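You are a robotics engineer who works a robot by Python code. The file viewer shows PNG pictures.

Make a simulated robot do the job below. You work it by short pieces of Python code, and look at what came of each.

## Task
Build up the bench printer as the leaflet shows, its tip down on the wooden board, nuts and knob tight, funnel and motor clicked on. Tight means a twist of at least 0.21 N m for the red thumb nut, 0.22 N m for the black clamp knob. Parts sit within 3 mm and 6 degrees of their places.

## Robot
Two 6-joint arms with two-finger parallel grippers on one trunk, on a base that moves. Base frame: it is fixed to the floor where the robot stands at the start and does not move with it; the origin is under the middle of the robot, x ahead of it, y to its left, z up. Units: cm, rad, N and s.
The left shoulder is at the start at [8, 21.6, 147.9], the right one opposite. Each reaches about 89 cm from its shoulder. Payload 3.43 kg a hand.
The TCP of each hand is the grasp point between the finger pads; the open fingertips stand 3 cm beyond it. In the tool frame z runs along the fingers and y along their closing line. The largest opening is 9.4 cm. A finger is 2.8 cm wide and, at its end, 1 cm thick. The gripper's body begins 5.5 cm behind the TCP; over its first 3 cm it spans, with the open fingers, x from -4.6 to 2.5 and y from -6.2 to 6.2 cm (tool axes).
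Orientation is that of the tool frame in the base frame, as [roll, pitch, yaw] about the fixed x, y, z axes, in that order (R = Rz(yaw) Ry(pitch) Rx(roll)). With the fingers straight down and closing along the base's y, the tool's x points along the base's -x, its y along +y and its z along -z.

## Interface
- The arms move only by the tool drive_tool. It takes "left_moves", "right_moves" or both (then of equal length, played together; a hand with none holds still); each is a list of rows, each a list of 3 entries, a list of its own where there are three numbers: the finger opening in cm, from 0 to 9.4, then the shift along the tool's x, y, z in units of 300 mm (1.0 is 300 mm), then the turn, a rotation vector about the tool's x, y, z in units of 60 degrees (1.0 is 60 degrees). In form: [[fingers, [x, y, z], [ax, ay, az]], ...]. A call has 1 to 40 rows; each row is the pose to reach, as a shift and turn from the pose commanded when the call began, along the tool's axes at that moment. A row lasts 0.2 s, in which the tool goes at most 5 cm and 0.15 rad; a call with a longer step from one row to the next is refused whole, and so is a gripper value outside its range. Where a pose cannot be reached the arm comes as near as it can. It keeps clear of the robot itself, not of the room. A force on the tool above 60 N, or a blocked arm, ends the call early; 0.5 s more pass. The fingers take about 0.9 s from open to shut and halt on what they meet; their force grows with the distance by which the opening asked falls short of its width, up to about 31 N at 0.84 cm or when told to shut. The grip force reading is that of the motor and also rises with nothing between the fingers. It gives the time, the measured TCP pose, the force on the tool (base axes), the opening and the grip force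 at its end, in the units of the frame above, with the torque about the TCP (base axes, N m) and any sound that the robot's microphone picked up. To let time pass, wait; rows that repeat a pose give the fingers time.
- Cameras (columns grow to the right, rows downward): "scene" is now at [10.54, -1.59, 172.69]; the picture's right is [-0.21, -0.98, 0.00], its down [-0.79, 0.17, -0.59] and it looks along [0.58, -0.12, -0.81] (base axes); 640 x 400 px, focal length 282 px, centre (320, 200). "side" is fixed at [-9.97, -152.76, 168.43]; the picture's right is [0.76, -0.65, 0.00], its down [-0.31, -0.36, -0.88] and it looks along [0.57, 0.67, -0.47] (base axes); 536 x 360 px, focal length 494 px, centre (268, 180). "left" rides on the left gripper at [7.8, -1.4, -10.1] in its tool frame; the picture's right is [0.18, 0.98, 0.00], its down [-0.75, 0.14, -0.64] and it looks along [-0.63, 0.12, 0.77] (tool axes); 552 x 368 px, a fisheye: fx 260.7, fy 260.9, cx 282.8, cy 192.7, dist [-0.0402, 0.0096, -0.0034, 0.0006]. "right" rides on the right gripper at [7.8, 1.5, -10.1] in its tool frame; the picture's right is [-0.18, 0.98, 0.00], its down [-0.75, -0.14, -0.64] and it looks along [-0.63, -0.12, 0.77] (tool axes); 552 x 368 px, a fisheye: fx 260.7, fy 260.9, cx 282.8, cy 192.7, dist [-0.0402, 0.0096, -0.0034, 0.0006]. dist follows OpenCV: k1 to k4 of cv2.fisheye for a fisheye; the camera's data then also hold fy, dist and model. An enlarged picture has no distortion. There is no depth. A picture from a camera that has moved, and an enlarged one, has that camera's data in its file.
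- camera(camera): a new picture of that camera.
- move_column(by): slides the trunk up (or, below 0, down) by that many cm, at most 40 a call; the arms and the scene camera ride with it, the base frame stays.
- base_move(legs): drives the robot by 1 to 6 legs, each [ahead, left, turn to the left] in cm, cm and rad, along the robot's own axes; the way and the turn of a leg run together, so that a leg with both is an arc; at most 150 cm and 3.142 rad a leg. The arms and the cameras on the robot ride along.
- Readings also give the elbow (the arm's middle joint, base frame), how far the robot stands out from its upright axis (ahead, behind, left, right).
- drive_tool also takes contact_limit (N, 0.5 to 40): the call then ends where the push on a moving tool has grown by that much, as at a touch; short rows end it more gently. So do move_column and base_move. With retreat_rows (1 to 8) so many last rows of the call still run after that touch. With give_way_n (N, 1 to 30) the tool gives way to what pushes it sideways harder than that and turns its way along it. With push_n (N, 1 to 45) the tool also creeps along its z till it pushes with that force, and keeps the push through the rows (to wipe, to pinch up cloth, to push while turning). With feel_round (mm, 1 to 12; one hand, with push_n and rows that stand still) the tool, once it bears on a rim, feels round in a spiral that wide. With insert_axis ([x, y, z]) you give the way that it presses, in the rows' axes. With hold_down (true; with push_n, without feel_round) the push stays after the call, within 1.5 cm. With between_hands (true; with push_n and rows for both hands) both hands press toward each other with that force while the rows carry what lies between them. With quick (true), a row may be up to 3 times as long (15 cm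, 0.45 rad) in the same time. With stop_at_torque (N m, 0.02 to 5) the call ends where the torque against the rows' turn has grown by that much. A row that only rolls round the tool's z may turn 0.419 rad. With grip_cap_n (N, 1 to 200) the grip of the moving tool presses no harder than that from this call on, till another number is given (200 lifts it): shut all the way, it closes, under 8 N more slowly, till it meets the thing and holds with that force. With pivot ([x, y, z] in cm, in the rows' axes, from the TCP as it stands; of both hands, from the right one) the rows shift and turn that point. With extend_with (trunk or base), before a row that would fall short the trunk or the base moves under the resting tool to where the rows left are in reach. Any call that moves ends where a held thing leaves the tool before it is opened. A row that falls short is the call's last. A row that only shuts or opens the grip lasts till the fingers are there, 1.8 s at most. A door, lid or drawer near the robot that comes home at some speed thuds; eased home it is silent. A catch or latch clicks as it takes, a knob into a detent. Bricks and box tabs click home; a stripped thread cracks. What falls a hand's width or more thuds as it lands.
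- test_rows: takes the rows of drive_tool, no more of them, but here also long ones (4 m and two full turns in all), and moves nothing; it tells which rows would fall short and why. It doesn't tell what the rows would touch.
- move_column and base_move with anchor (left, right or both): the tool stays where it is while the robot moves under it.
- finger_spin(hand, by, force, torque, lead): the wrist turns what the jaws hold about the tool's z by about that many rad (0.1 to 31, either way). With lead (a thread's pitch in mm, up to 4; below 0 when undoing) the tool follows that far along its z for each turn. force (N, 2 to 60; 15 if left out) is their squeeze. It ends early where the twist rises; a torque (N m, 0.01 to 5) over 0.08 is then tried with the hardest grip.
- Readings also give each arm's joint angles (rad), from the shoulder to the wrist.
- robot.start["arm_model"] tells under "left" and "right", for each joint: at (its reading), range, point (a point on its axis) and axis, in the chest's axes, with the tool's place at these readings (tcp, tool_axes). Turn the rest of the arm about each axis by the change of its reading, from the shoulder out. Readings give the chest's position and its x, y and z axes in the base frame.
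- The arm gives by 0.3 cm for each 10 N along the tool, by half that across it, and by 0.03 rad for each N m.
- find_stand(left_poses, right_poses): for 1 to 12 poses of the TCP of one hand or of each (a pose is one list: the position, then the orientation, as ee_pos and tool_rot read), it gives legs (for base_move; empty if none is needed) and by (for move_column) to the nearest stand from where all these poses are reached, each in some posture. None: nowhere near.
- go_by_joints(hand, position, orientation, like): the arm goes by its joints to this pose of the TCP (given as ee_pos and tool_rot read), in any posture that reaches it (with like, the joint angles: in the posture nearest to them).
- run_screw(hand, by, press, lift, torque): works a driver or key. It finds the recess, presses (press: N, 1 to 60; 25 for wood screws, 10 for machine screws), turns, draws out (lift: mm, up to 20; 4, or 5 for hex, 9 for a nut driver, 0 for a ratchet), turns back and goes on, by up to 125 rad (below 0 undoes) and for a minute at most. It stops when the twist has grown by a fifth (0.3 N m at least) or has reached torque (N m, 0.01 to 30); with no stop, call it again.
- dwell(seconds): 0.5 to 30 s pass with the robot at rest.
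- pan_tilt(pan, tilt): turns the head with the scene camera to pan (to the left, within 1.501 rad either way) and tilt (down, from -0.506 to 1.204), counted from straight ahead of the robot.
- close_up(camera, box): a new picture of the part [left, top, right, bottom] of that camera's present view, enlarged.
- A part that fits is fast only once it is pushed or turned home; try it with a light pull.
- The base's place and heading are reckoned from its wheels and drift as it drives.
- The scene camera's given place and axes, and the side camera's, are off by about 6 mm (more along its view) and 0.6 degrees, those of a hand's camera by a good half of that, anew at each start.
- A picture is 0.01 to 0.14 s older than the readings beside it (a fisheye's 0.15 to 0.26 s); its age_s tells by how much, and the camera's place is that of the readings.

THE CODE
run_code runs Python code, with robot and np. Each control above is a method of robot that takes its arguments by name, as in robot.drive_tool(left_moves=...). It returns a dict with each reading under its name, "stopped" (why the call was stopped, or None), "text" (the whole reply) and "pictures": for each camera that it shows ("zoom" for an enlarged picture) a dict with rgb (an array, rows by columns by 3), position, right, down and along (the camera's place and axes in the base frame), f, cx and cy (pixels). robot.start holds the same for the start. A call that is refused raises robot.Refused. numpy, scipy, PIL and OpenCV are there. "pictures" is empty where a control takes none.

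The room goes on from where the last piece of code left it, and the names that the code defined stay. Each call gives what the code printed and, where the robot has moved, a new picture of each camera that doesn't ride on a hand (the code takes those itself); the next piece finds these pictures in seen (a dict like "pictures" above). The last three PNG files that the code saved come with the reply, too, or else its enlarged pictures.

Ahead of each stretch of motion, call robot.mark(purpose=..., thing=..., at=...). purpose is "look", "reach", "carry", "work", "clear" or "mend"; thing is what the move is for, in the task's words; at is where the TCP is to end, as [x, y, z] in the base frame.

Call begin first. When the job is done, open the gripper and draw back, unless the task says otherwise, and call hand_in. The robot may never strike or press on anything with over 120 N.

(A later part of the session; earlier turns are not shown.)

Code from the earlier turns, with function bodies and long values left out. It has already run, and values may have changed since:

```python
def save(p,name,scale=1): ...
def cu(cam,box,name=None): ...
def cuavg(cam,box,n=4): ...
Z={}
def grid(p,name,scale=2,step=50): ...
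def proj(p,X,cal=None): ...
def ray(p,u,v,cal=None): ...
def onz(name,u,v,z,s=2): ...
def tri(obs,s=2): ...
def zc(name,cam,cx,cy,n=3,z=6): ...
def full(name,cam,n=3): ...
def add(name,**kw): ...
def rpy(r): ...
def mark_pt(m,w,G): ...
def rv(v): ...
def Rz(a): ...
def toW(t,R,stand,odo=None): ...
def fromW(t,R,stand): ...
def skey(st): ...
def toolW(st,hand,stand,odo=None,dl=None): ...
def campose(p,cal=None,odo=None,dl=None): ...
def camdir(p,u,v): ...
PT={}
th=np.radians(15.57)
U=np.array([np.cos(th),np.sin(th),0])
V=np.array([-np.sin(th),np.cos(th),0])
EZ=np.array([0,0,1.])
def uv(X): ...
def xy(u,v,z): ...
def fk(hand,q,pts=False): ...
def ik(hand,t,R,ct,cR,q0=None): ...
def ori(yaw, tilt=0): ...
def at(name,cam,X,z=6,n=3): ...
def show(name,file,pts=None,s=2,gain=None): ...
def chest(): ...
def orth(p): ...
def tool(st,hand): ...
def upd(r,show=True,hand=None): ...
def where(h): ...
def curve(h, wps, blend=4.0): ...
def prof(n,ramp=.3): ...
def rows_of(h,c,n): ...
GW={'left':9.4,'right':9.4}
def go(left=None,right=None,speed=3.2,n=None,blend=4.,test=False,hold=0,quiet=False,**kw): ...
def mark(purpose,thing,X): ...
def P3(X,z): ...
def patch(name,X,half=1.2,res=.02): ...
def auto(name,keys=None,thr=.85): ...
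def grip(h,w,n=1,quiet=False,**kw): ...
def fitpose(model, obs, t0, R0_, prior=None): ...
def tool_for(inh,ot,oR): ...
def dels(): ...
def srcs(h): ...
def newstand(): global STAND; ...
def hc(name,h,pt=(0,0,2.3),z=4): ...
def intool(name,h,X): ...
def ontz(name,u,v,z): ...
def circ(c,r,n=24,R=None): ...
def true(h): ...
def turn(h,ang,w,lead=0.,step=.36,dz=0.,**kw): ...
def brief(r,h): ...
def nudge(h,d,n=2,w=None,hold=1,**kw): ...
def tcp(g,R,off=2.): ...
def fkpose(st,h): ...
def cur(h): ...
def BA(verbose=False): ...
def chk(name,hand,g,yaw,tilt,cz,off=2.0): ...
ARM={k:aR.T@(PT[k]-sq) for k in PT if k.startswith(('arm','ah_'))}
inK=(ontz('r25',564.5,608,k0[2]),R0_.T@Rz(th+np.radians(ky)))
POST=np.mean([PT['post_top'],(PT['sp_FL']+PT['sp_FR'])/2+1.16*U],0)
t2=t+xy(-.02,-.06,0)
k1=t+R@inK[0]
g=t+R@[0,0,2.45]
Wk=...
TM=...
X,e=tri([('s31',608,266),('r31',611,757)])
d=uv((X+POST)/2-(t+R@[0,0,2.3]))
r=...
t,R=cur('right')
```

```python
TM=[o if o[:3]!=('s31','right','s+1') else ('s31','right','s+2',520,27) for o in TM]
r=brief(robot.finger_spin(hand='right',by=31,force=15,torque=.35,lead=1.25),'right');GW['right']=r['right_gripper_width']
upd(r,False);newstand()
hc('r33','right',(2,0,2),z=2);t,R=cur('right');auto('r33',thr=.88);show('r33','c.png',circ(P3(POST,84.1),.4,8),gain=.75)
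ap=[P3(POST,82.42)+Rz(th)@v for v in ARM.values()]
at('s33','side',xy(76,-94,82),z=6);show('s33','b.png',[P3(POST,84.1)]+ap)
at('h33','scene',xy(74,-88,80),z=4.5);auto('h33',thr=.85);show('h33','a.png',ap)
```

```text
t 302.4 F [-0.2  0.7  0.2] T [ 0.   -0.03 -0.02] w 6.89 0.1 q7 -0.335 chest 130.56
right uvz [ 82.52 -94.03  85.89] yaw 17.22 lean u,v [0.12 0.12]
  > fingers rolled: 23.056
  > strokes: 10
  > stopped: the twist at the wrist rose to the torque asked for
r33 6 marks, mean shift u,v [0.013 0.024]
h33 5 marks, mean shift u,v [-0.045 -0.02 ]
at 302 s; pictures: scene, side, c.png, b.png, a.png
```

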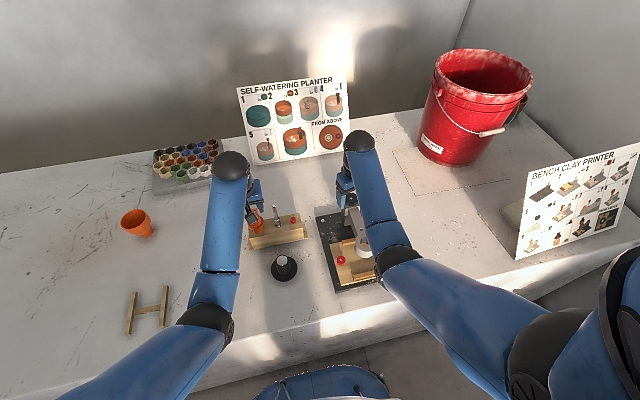

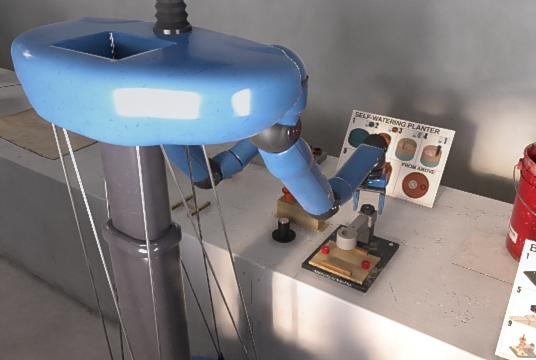

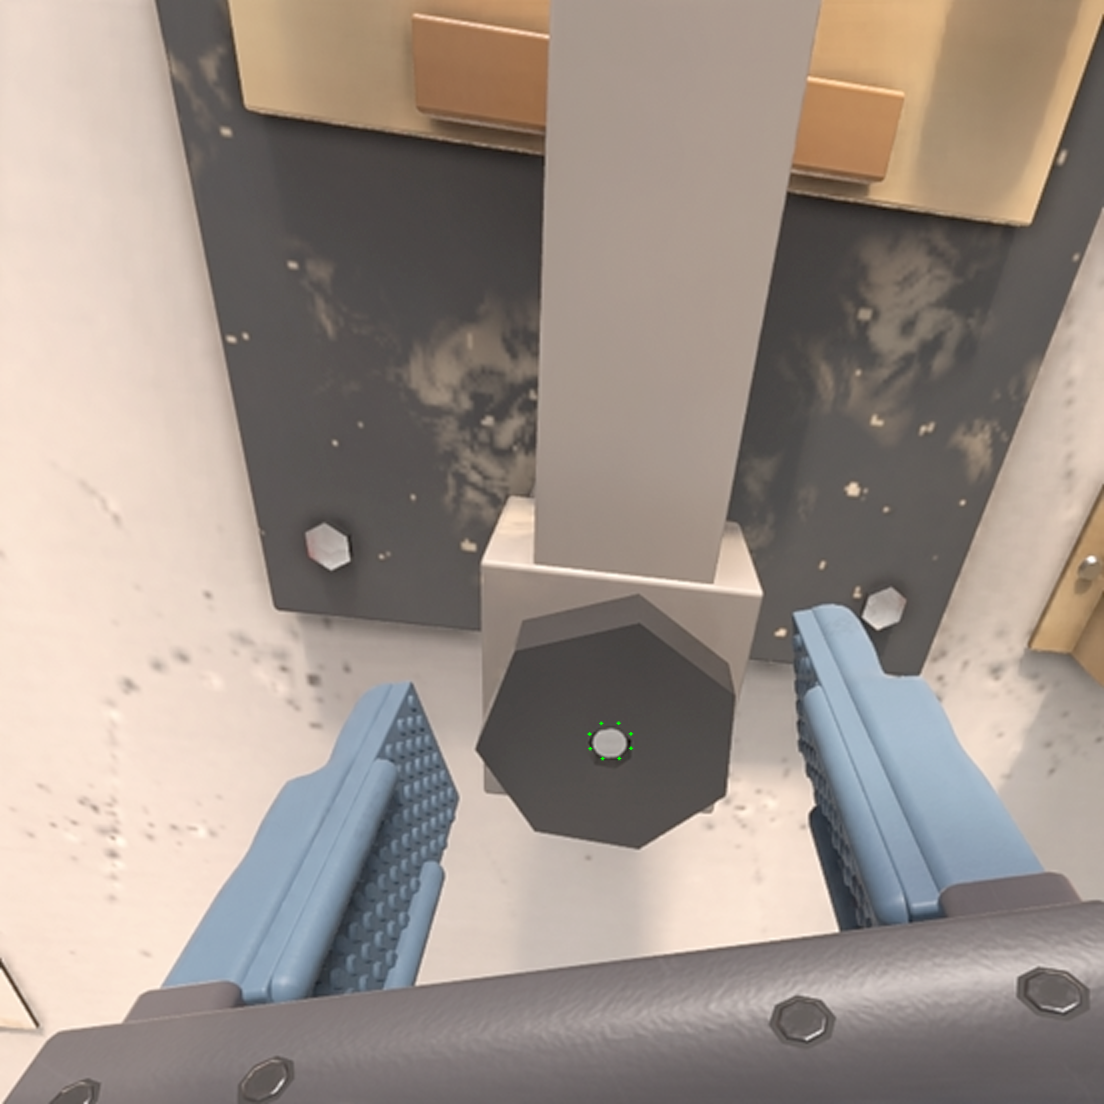

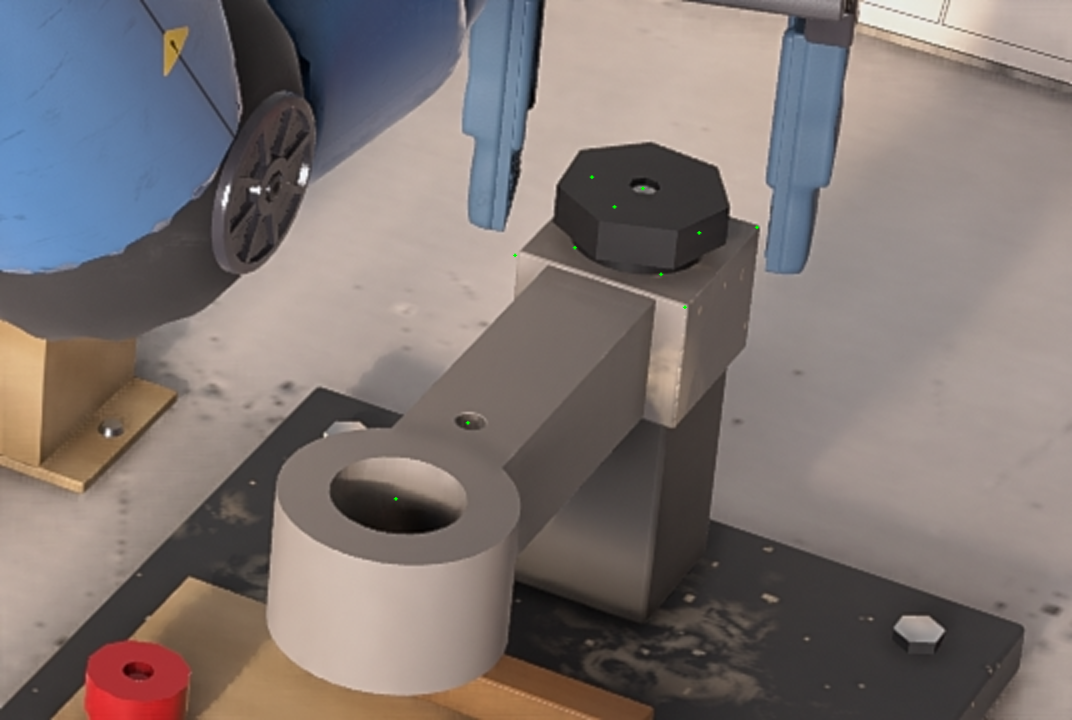

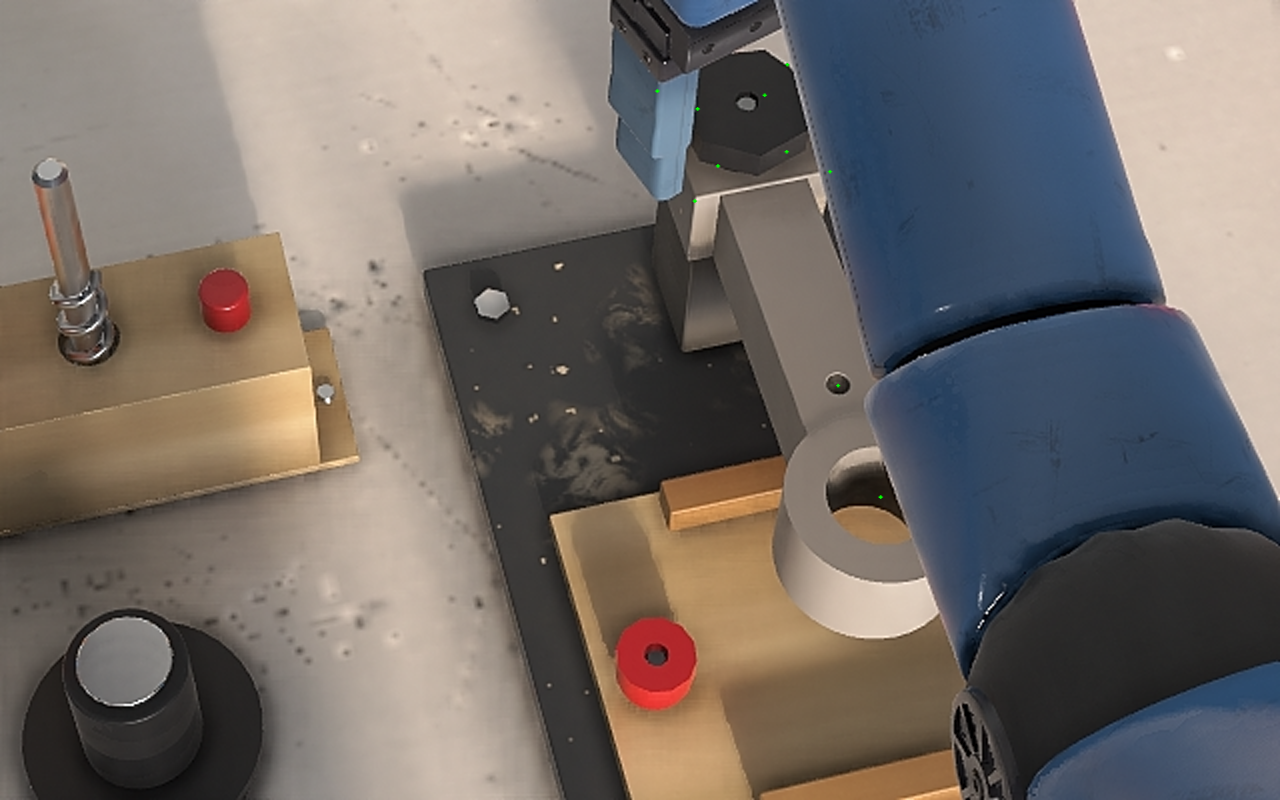

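```python
add('r33',boltL=(884,609),boltR=(328,547));add('h33',boltL=(491,302),rack_FR=(310,366),rack_BR=(279,233),B_BL=(550,516),auger=(50,170),motor=(124,660),A_pin=(838,383));add('s33',A_pin=(471,421),A_ring=(398,495.5))
at('l33','left',PT['barrel']-1.5*V,z=3);show('l33','a.png',[PT[k] for k in('barrel','tabhole','auger','rack_FL','pin')])
def fitcirc(name,pts,z):
    P=np.array([onz(name,*c,z) for c in pts]);A=np.c_[2*P[:,:2],np.ones(len(P))];s=np.linalg.lstsq(A,(P[:,:2]**2).sum(1),rcond=None)[0]
    return np.array([s[0],s[1],z]),np.sqrt(s[2]+s[0]**2+s[1]**2)
BA()
c,rr=fitcirc('s33',[(330,491),(467,500),(398,457),(398,534),(348,518),(450,522)],82.47);print('ring',uv(c),rr,'pin',uv(PT['A_pin']))
c,rr=fitcirc('h33',[(826,492),(838,461),(870,447),(845,530),(880,544),(903,540)],82.47);print('ring',uv(c),rr)
t,R=cur('right');WR=[(P3(t,90.5),R,6.9),(xy(85,-119,97.5),R,6.9)]
go(right=WR,test=True)
```

```text
rms 0.5126060803880133 bad [('s2_rg', 't++', np.float64(3.6))]
odo 13 [-0.599  0.539] -0.0081 [0.067 0.074 0.002]
ring [ 67.538 -93.999  82.47 ] 1.737026907627378 pin [ 71.825 -94.038  82.373]
ring [ 67.512 -93.994  82.47 ] 1.7363811764598638
right 12 rows; ik err 0.0 margin 0.02 elbow z 102.0 q [ 0.42  0.91  0.    0.99  0.   -1.9  -0.75]
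every row is in reach
at 302 s; pictures: scene, side, a.png
```

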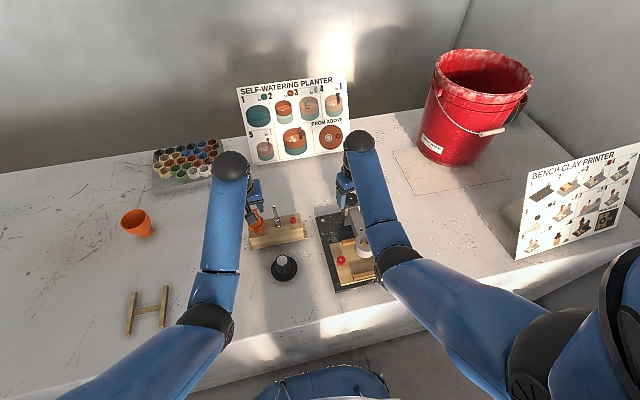

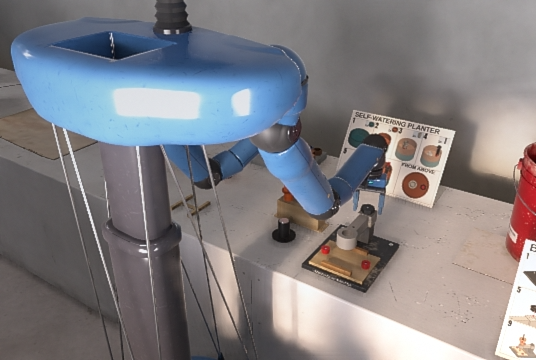

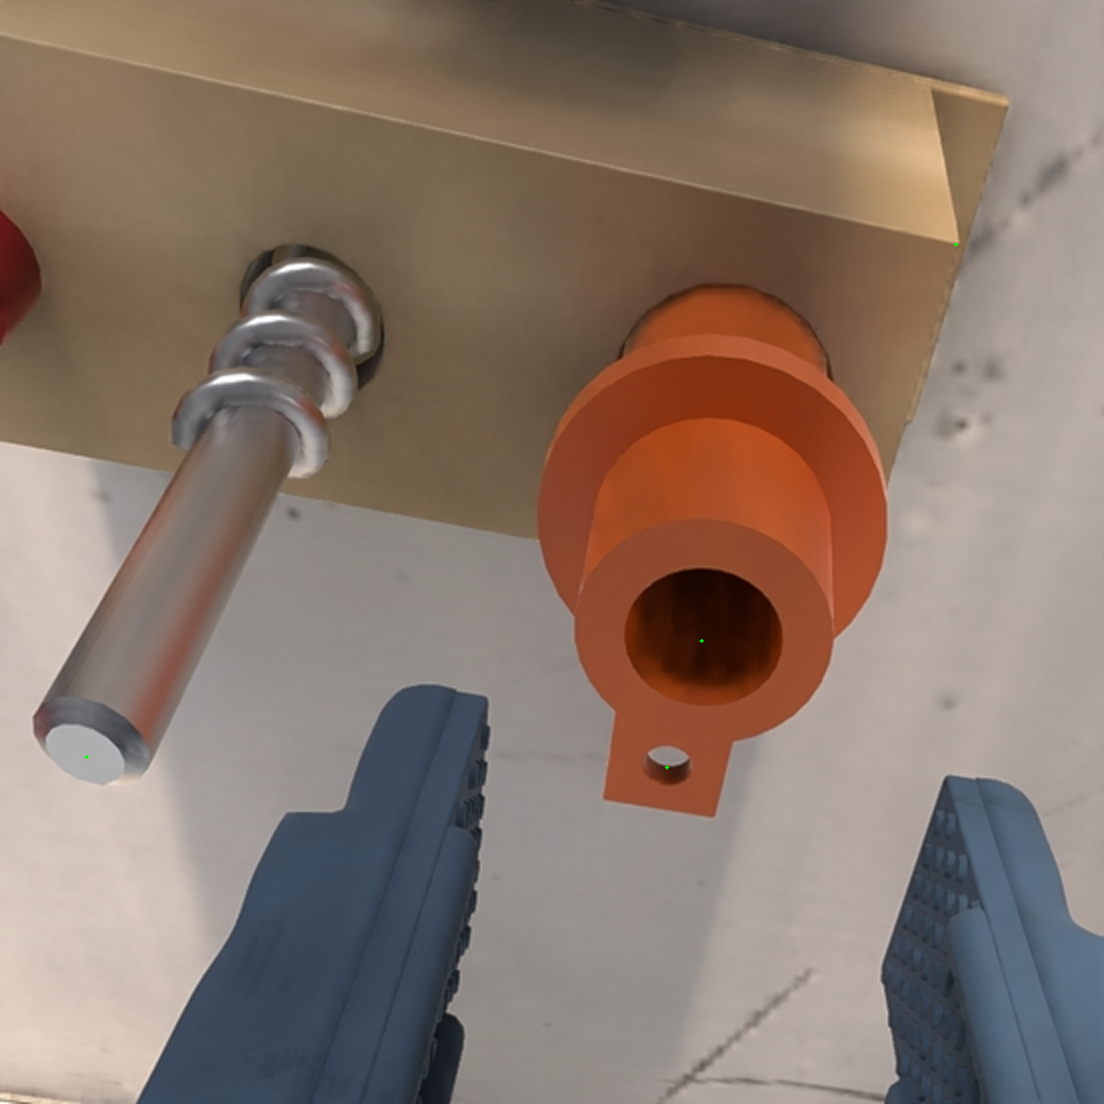

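```python
zb=PT['barrel'][2]
c,rr=fitcirc('l33',[(625,635),(782,638),(705,568),(703,705),(648,588),(760,590),(650,688),(757,687)],zb);print('bore',uv(c),rr)
c2,r2=fitcirc('l33',[(575,625),(833,640),(710,519),(615,548),(800,556),(612,709),(780,724)],zb);print('neck',uv(c2),r2)
c3,r3=fitcirc('l33',[(538,520),(888,520),(715,356),(590,398),(840,400),(560,598),(860,607)],PT['tabhole'][2]);print('flange',uv(c3),r3)
add('l33',barrel=proj(Z['l33'],(c+c2)/2)*2,tabhole=(667,765),auger=(85,754),rack_FL=(959,242),rackfoot_FL=(1008,105));BA()
d=uv(PT['tabhole']-PT['barrel']);tyaw=np.degrees(np.arctan2(d[1],d[0]));print(uv(PT['barrel']),d,tyaw)
Rb=ori(tyaw,12);tb=tcp(P3(PT['barrel'],82.8),Rb)
t,R=cur('right');WR=[(P3(t,90.3),ori(17,3),6.9),(xy(88,-120,97.5),ori(5,10),6.9)]
mark('reach','orange barrel with the tip',tb)
r=go(left=[(tb+3.5*EZ,Rb,4.9),(tb,Rb,4.9)],right=WR,blend={'left':1.,'right':2.},n=12,hold=2,quiet=True);where('left');where('right');print(r['stopped'],r['left_contact_force'])
newstand()
hc('l34','left',(0.5,-.5,2),z=2.7);t,R=cur('left');show('l34','a.png',[PT[k] for k in('barrel','tabhole','auger','rack_FL','pin')])
at('h34','scene',xy(74,-92,80),z=5);auto('h34',thr=.85);show('h34','b.png')
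at('s34','side',xy(82,-67,81),z=6);show('s34','c.png')
```

```text
bore [ 82.399 -63.552  83.939] 1.0279689193290535
neck [ 82.395 -63.541  83.939] 1.6857260167648564
flange [ 82.43  -63.536  81.346] 2.497335476890985
rms 0.5124435225136011 bad [('s2_rg', 't++', np.float64(3.6))]
odo 13 [-0.579  0.543] -0.0079 [0.059 0.061 0.001]
[ 82.417 -63.552  83.938] [ 4.335  0.012 -2.599] 0.16041236147706478
left uvz [ 81.96 -63.61  84.96] yaw 0.38 lean u,v [11.72  0.03]
right uvz [  88.04 -119.91   97.48] yaw 5.31 lean u,v [10.06  1.1 ]
None [-0.1, -0.3, 0.6]
h34 6 marks, mean shift u,v [-0.022 -0.029]
at 305 s; pictures: scene, side, a.png, b.png, c.png
```

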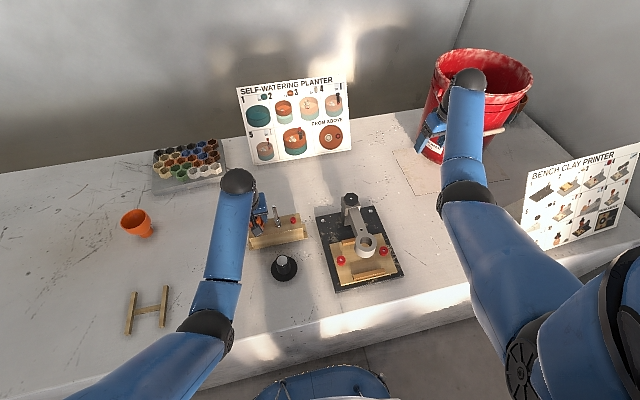

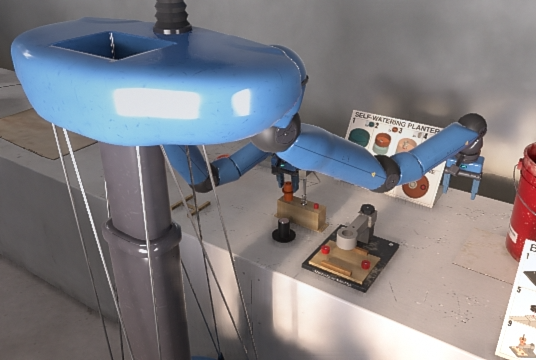

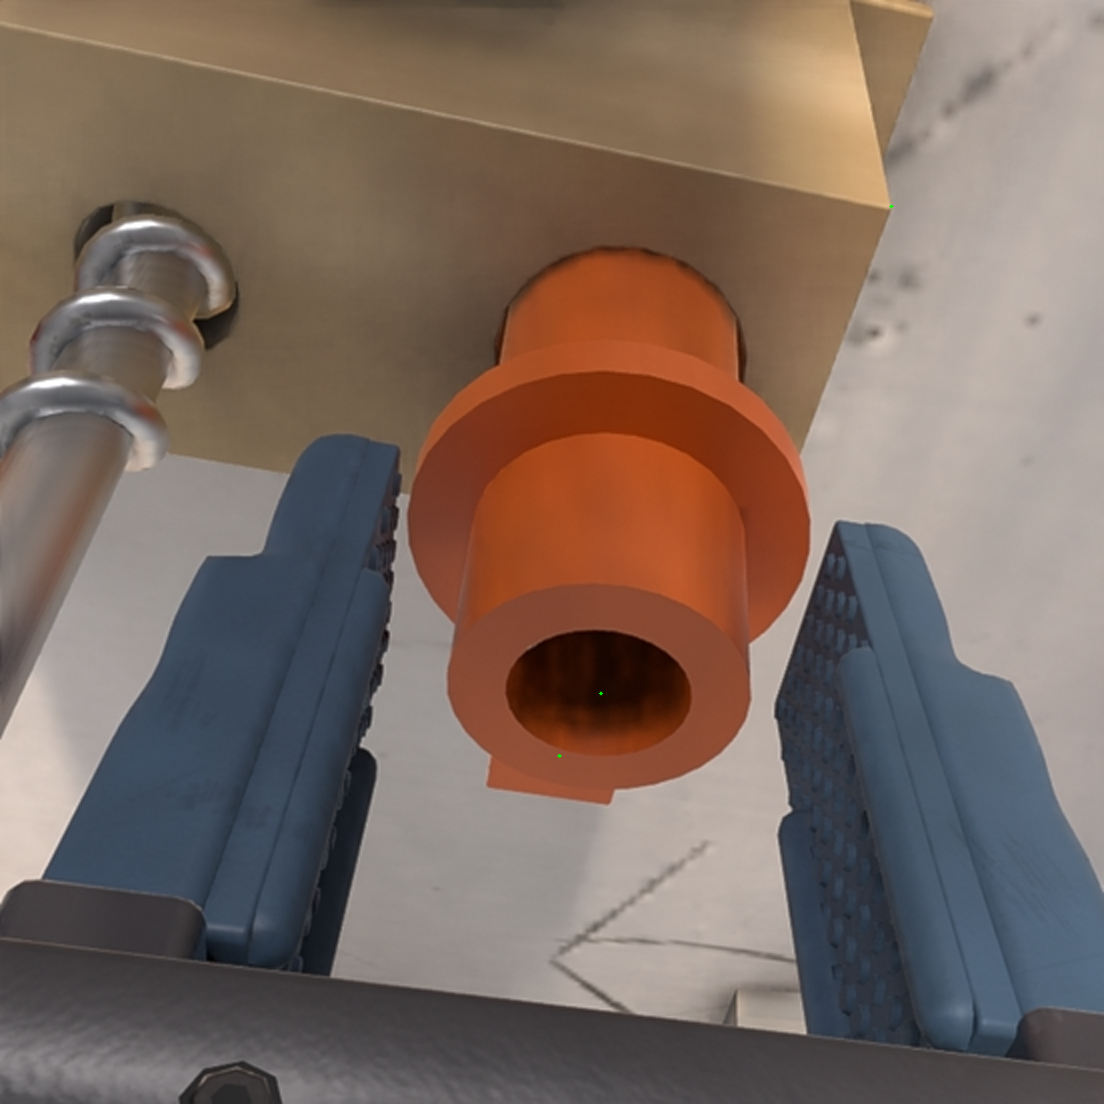

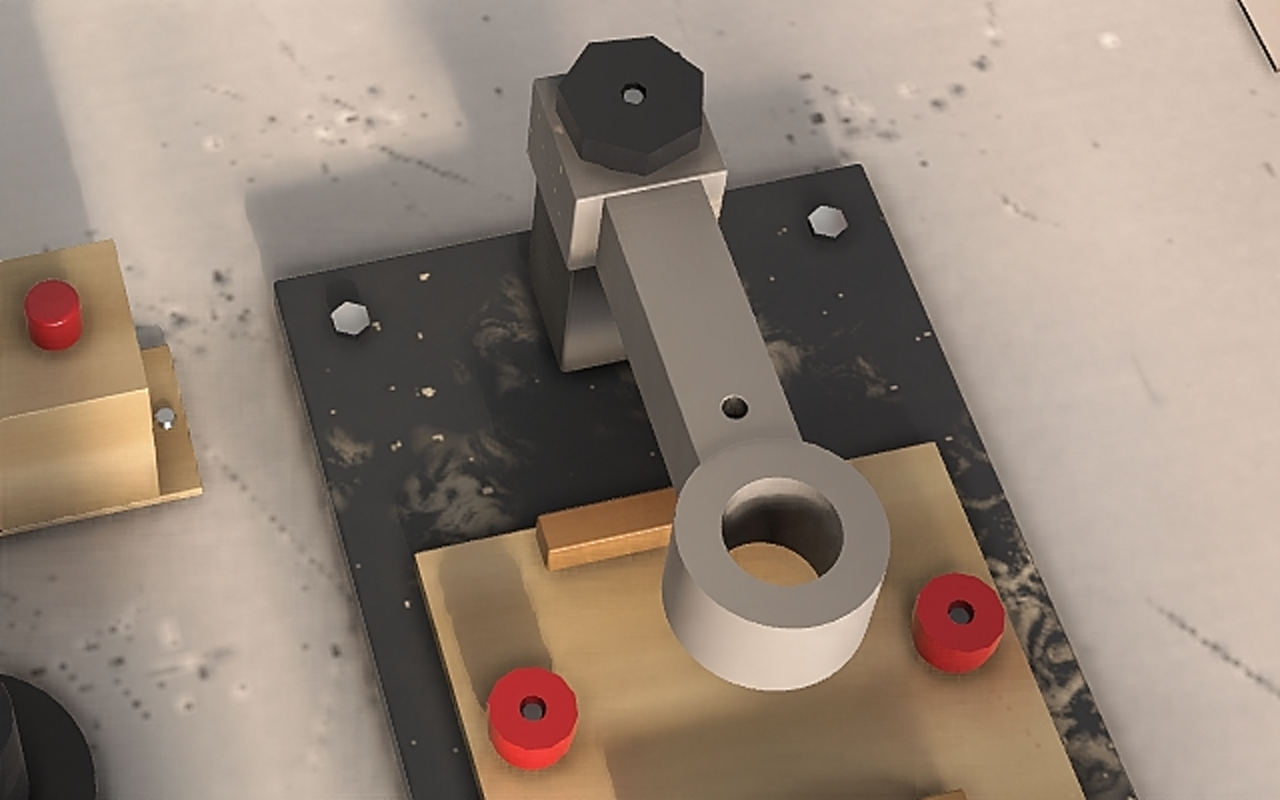

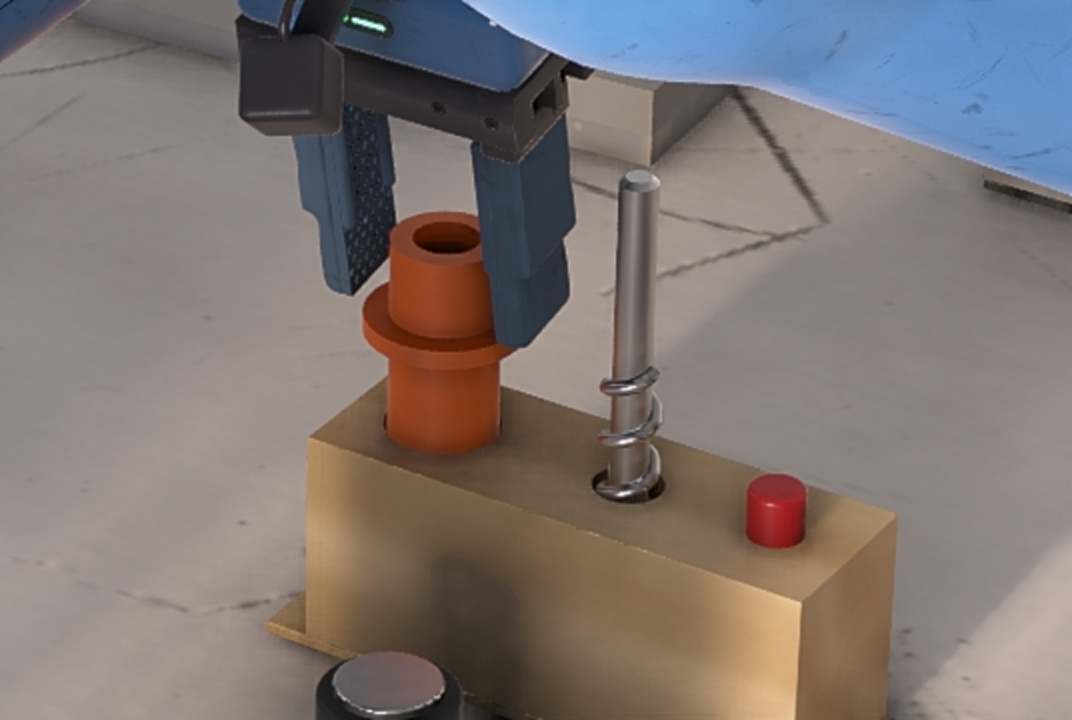

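```python
add('h34',boltL=(350,316),boltR=(828,219),A_pin=(735,406.5),B_BL=(414,553),B_BR=(933,442),rack_FR=(147,388),rack_BR=(113,239))
c,rr=fitcirc('h34',[(722,527),(844,536),(778,478),(788,586),(738,492),(826,495),(742,570),(828,572)],82.47);print(uv(c),rr);add('h34',A_ring=proj(Z['h34'],c)*2)
c,rr=fitcirc('l34',[(506,693),(691,693),(600,630),(600,755),(533,648),(666,650)],PT['barrel'][2]);add('l34',barrel=proj(Z['l34'],c)*2,rack_FL=(890,209))
add('s34',barrel=(447,238),auger=(639,178));TM+=[('s34','left','s-2',438,107),('s34','left','s-1',492,124),('s34','left','t++',352,296)]
BA();print('ring',uv(PT['A_ring']),'pin',uv(PT['A_pin']))
t,R=cur('left');inB=(R.T@(PT['barrel']-t),R.T@Rz(th+np.radians(tyaw)));print(inB[0])
r=brief(grip('left',0,quiet=True),'left')
mark('carry','orange barrel with the tip',tool_for(inB,P3(PT['A_ring'],85.7),Rz(th))[0])
t,R=cur('left')
r=brief(go(left=[(t+9*EZ,R,0)],n=9,hold=1,quiet=True),'left')
t,R=cur('left');b1=t+R@inB[0];bR=R@inB[1]
hc('l35','left',(0.5,-.5,2),z=2.7);show('l35','a.png',[b1])
at('s35','side',b1-7*EZ,z=6);show('s35','c.png',[b1-k*bR[:,2] for k in range(15)])
at('h35','scene',b1-7*EZ,z=6);show('h35','b.png',[b1-k*bR[:,2] for k in range(15)])
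```

```text
[ 67.477 -94.068  82.47 ] 1.7599382887887178
rms 0.5102929808094775 bad [('s2_rg', 't++', np.float64(3.6))]
odo 14 [-0.615  0.547] -0.0075 [0.066 0.066 0.002]
ring [ 67.463 -94.041  82.509] pin [ 71.82  -94.04   82.381]
[-0.292  0.038  1.089]
t 306.7 F [-0.4  0.3  0.3] T [ 0.01  0.06 -0.03] w 3.33 31.4 q7 0.291 chest 130.56
left uvz [ 82.01 -63.65  84.94] yaw 0.41 lean u,v [11.65  0.02]
t 308.8 F [ 0.2  0.2 -0.7] T [ 0.02 -0.02  0.01] w 3.33 31.0 q7 0.278 chest 130.56
left uvz [ 81.87 -63.6   94.01] yaw 0.41 lean u,v [11.72  0.02]
at 309 s; pictures: scene, side, a.png, c.png, b.png
```

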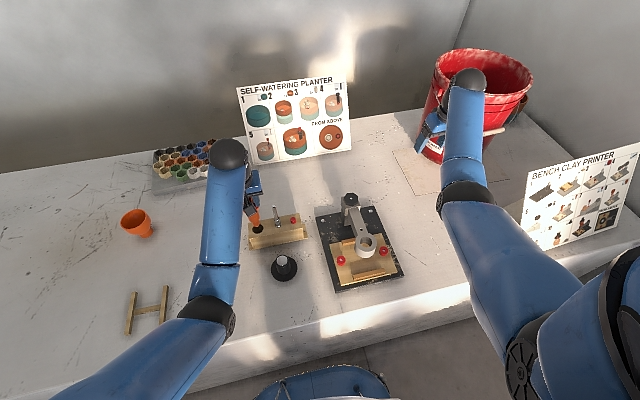

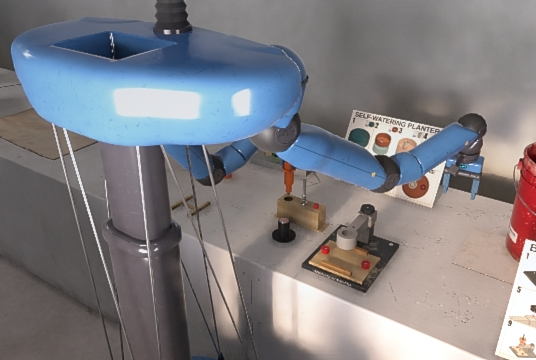

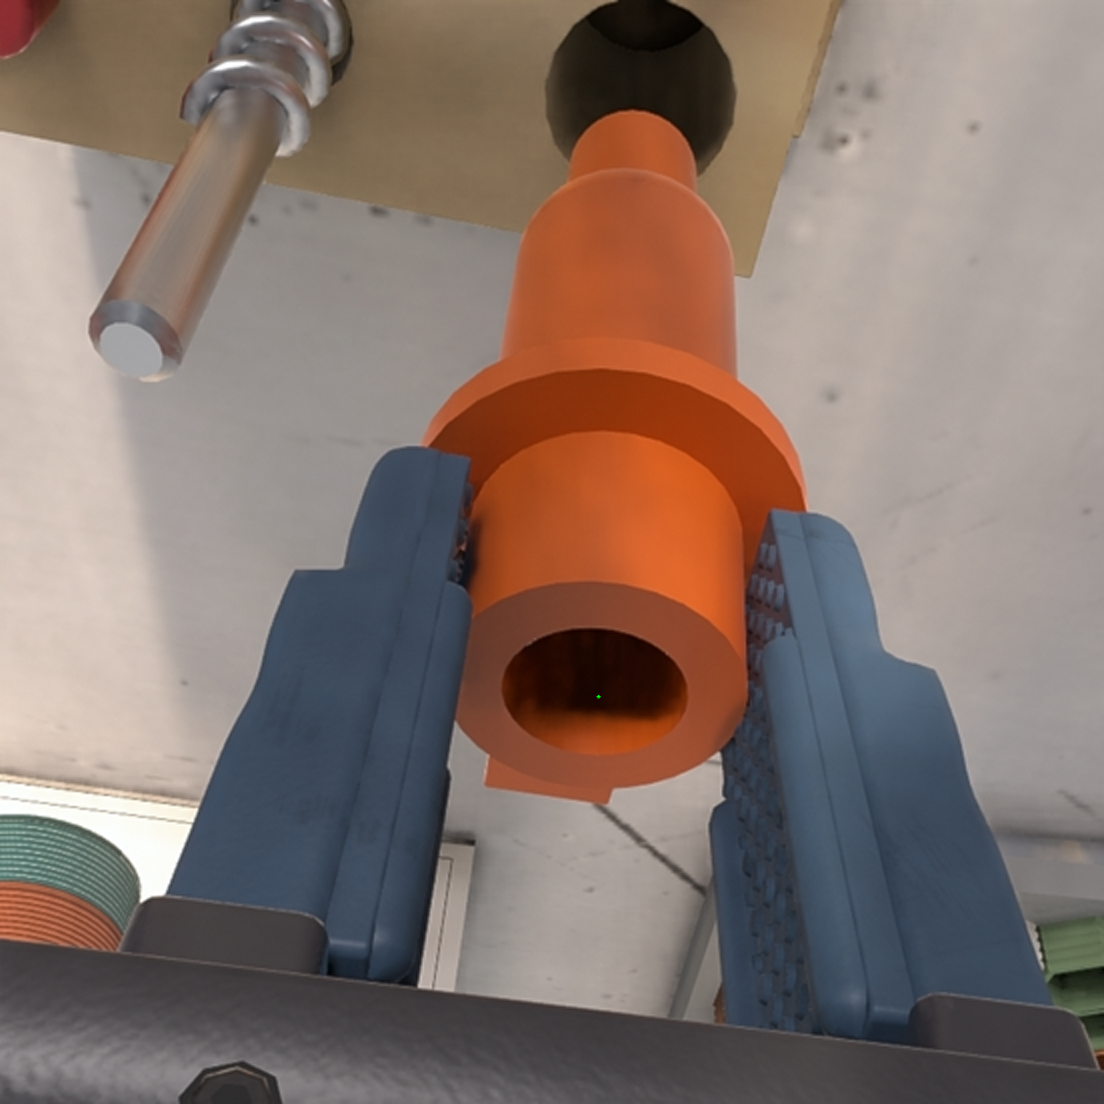

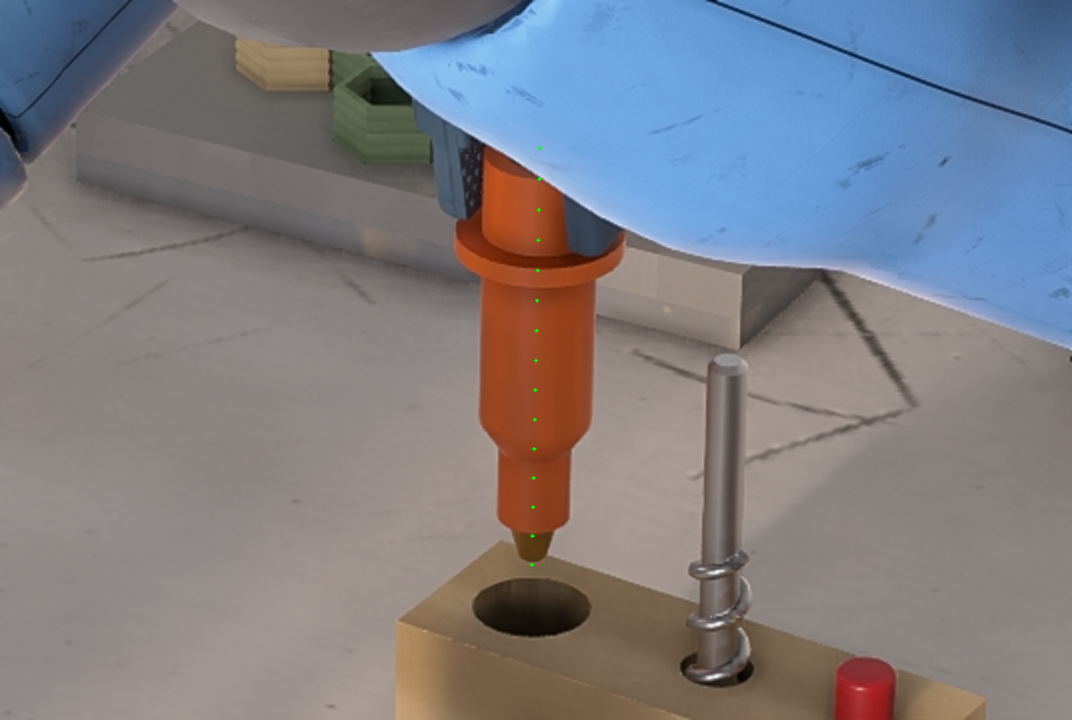

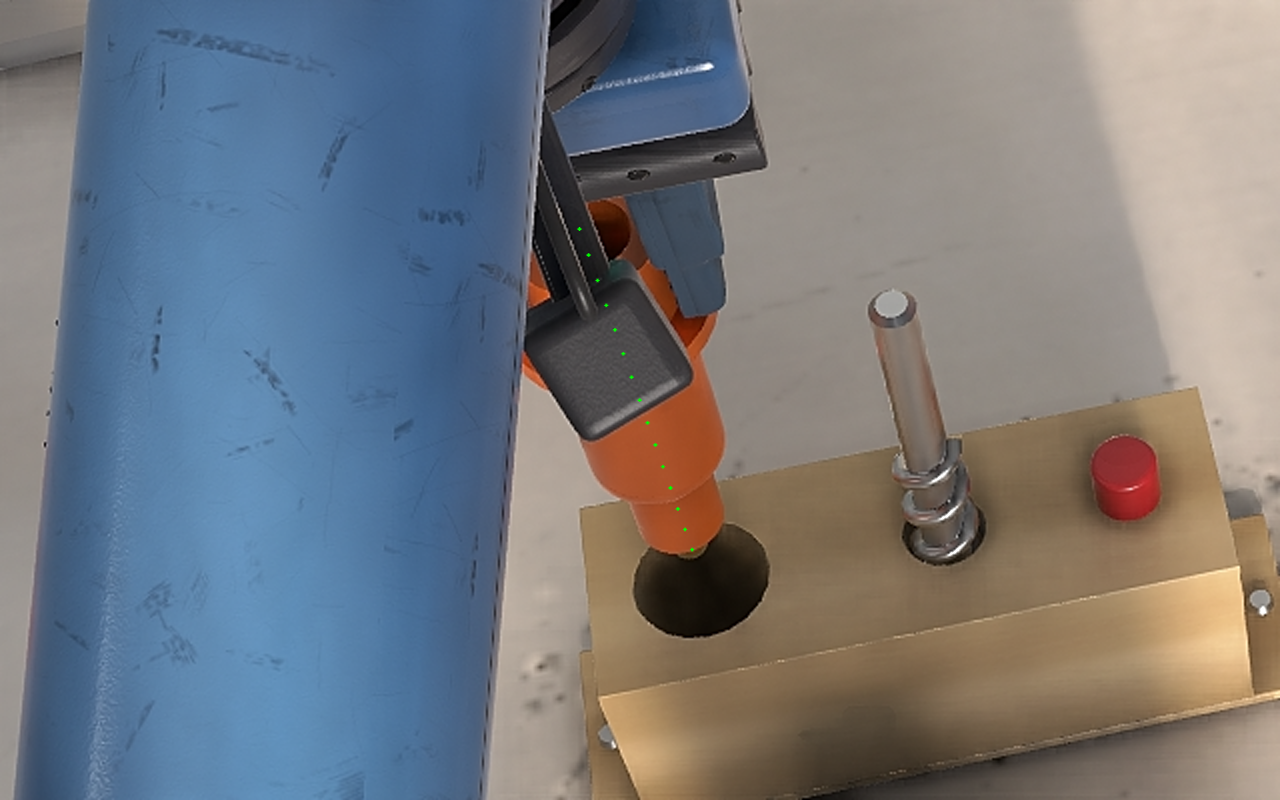

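```python
inB=(inB[0]+ontz('l35',595,694,1.09)-ontz('l35',598.5,696,1.09),inB[1]);print(inB[0])
RING=PT['A_ring'].copy()
tb,Rtb=tool_for(inB,P3(RING,86.07),Rz(th));print(uv(tb))
WL=[(xy(74.5,-69,94.6),Rtb,0),(tb+12.6*EZ+5.5*V,Rtb,0),(tb+12.4*EZ,Rtb,0),(tb+6.9*EZ,Rtb,0)]
go(left=WL,blend=[4,3,1.8],n=21,test=True)
```

```text
[-0.272 -0.005  1.089]
[ 66.975 -94.037  87.081]
left 21 rows; ik err 0.0 margin -0.09 elbow z 99.0 q [-0.92  0.66  0.    1.33 -0.17 -1.87  0.88]
left hand would fall short: row 7, 8, 9, 10, 11, 12, 13, 14, 15, 16 (row 7: joint 5 at its end (1 is at the shoulder); short by 2.5 cm and 0.0 rad; another posture of the arm reaches the last pose; with extend_with the robot looks for a place from which the rows are in reach)
at 309 s; pictures: scene, side
```

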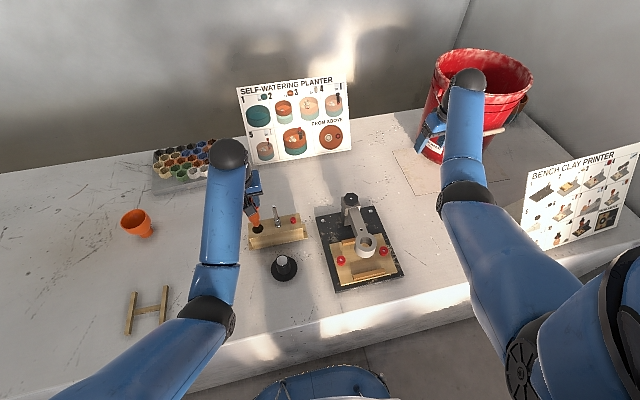

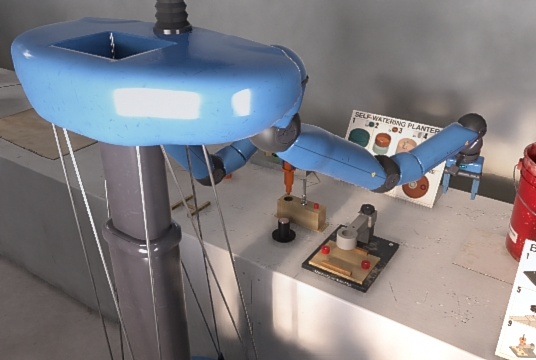

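```python
WL=[(xy(87.6,-67,95),Rtb,0),(xy(86.5,-75,97),Rtb,0),(tb+12.0*EZ+3.2*V+3.6*U,Rtb,0),(tb+11.8*EZ,Rtb,0),(tb+6.9*EZ,Rtb,0)]
bl=[3,4,2,1.5]
go(left=WL,blend=bl,n=23,test=True)
rows,poses=rows_of('left',curve('left',WL,bl),23)
for t_,R_ in poses:
    tip=t_+R_@inB[0]-13.65*EZ;print(uv(tip).round(1),round(np.linalg.norm((tip-PT['auger'])[:2]),1),round(np.linalg.norm((tip-RING)[:2]),1))
```

```text
left 23 rows; ik err 0.0 margin 0.02 elbow z 101.0 q [-0.92  0.66  0.    1.33 -0.17 -1.87  0.88]
every row is in reach
[ 82.6 -63.7  79.4] 6.3 33.9
[ 83.3 -64.2  79.5] 5.9 33.8
[ 84.5 -64.9  79.7] 5.5 33.8
[ 86.  -65.8  80. ] 5.5 33.8
[ 87.4 -67.4  80.4] 5.6 33.2
[ 87.7 -69.7  81. ] 5.2 31.6
[ 87.3 -72.2  81.6] 5.3 29.6
[ 86.5 -74.5  82.1] 6.0 27.3
[ 85.2 -76.6  82.5] 7.1 24.8
[ 83.5 -78.5  82.8] 8.5 22.3
[ 81.7 -80.3  83. ] 10.3 19.8
[ 79.9 -82.1  83.3] 12.3 17.2
[ 78.1 -83.9  83.5] 14.5 14.7
[ 76.3 -85.7  83.7] 16.8 12.2
[ 74.5 -87.4  84. ] 19.2 9.6
[ 72.7 -89.2  84.2] 21.5 7.1
[ 70.9 -91.   84.4] 24.0 4.6
[ 69.1 -92.6  84.3] 26.3 2.2
[ 67.6 -93.9  83.6] 28.1 0.2
[ 67.5 -94.   81.8] 28.3 0.0
[ 67.5 -94.   80.5] 28.3 0.0
[ 67.5 -94.   79.6] 28.3 0.0
[ 67.5 -94.   79.3] 28.3 0.0
at 309 s; pictures: scene, side
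```

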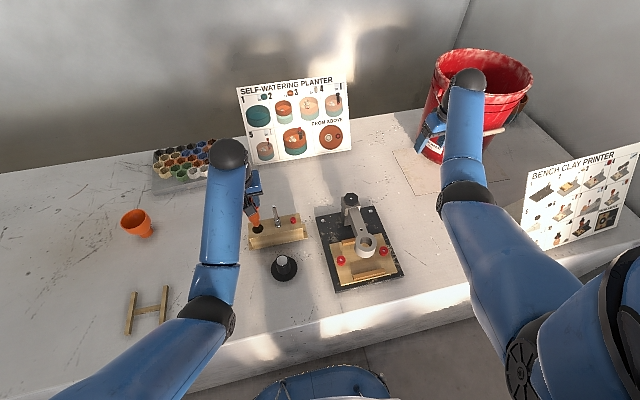

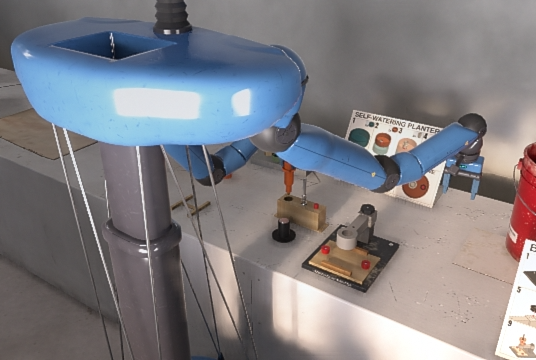

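```python
WL=[(xy(87.6,-67,95),Rtb,0),(xy(86.8,-75,97),Rtb,0),(tb+11.9*EZ+2.6*V+3.0*U,Rtb,0),(tb+11.2*EZ,Rtb,0)]
r=brief(go(left=WL,blend=[3,4,2],n=21,hold=2,quiet=True),'left')
newstand();t,R=cur('left');b1=t+R@inB[0];bR=R@inB[1]
hc('l36','left',(2.5,0,3),z=2.2);auto('l36',thr=.88);show('l36','a.png',np.vstack([[b1],circ(RING,1.75),[PT['boltL'],PT['boltR']]]))
at('s36','side',b1-10*EZ,z=6);show('s36','c.png',[b1-k*bR[:,2] for k in range(15)])
at('h36','scene',xy(72,-92,82),z=4.5);auto('h36',thr=.85);show('h36','b.png',[b1-k*bR[:,2] for k in range(15)])
```

```text
t 313.5 F [ 0.   0.  -1.4] T [0.03 0.   0.01] w 3.33 30.9 q7 0.867 chest 130.56
left uvz [ 67.07 -94.03  98.15] yaw 0.45 lean u,v [11.69  0.04]
l36 3 marks, mean shift u,v [-0.001  0.058]
h36 3 marks, mean shift u,v [-0.043 -0.01 ]
at 314 s; pictures: scene, side, a.png, c.png, b.png
```

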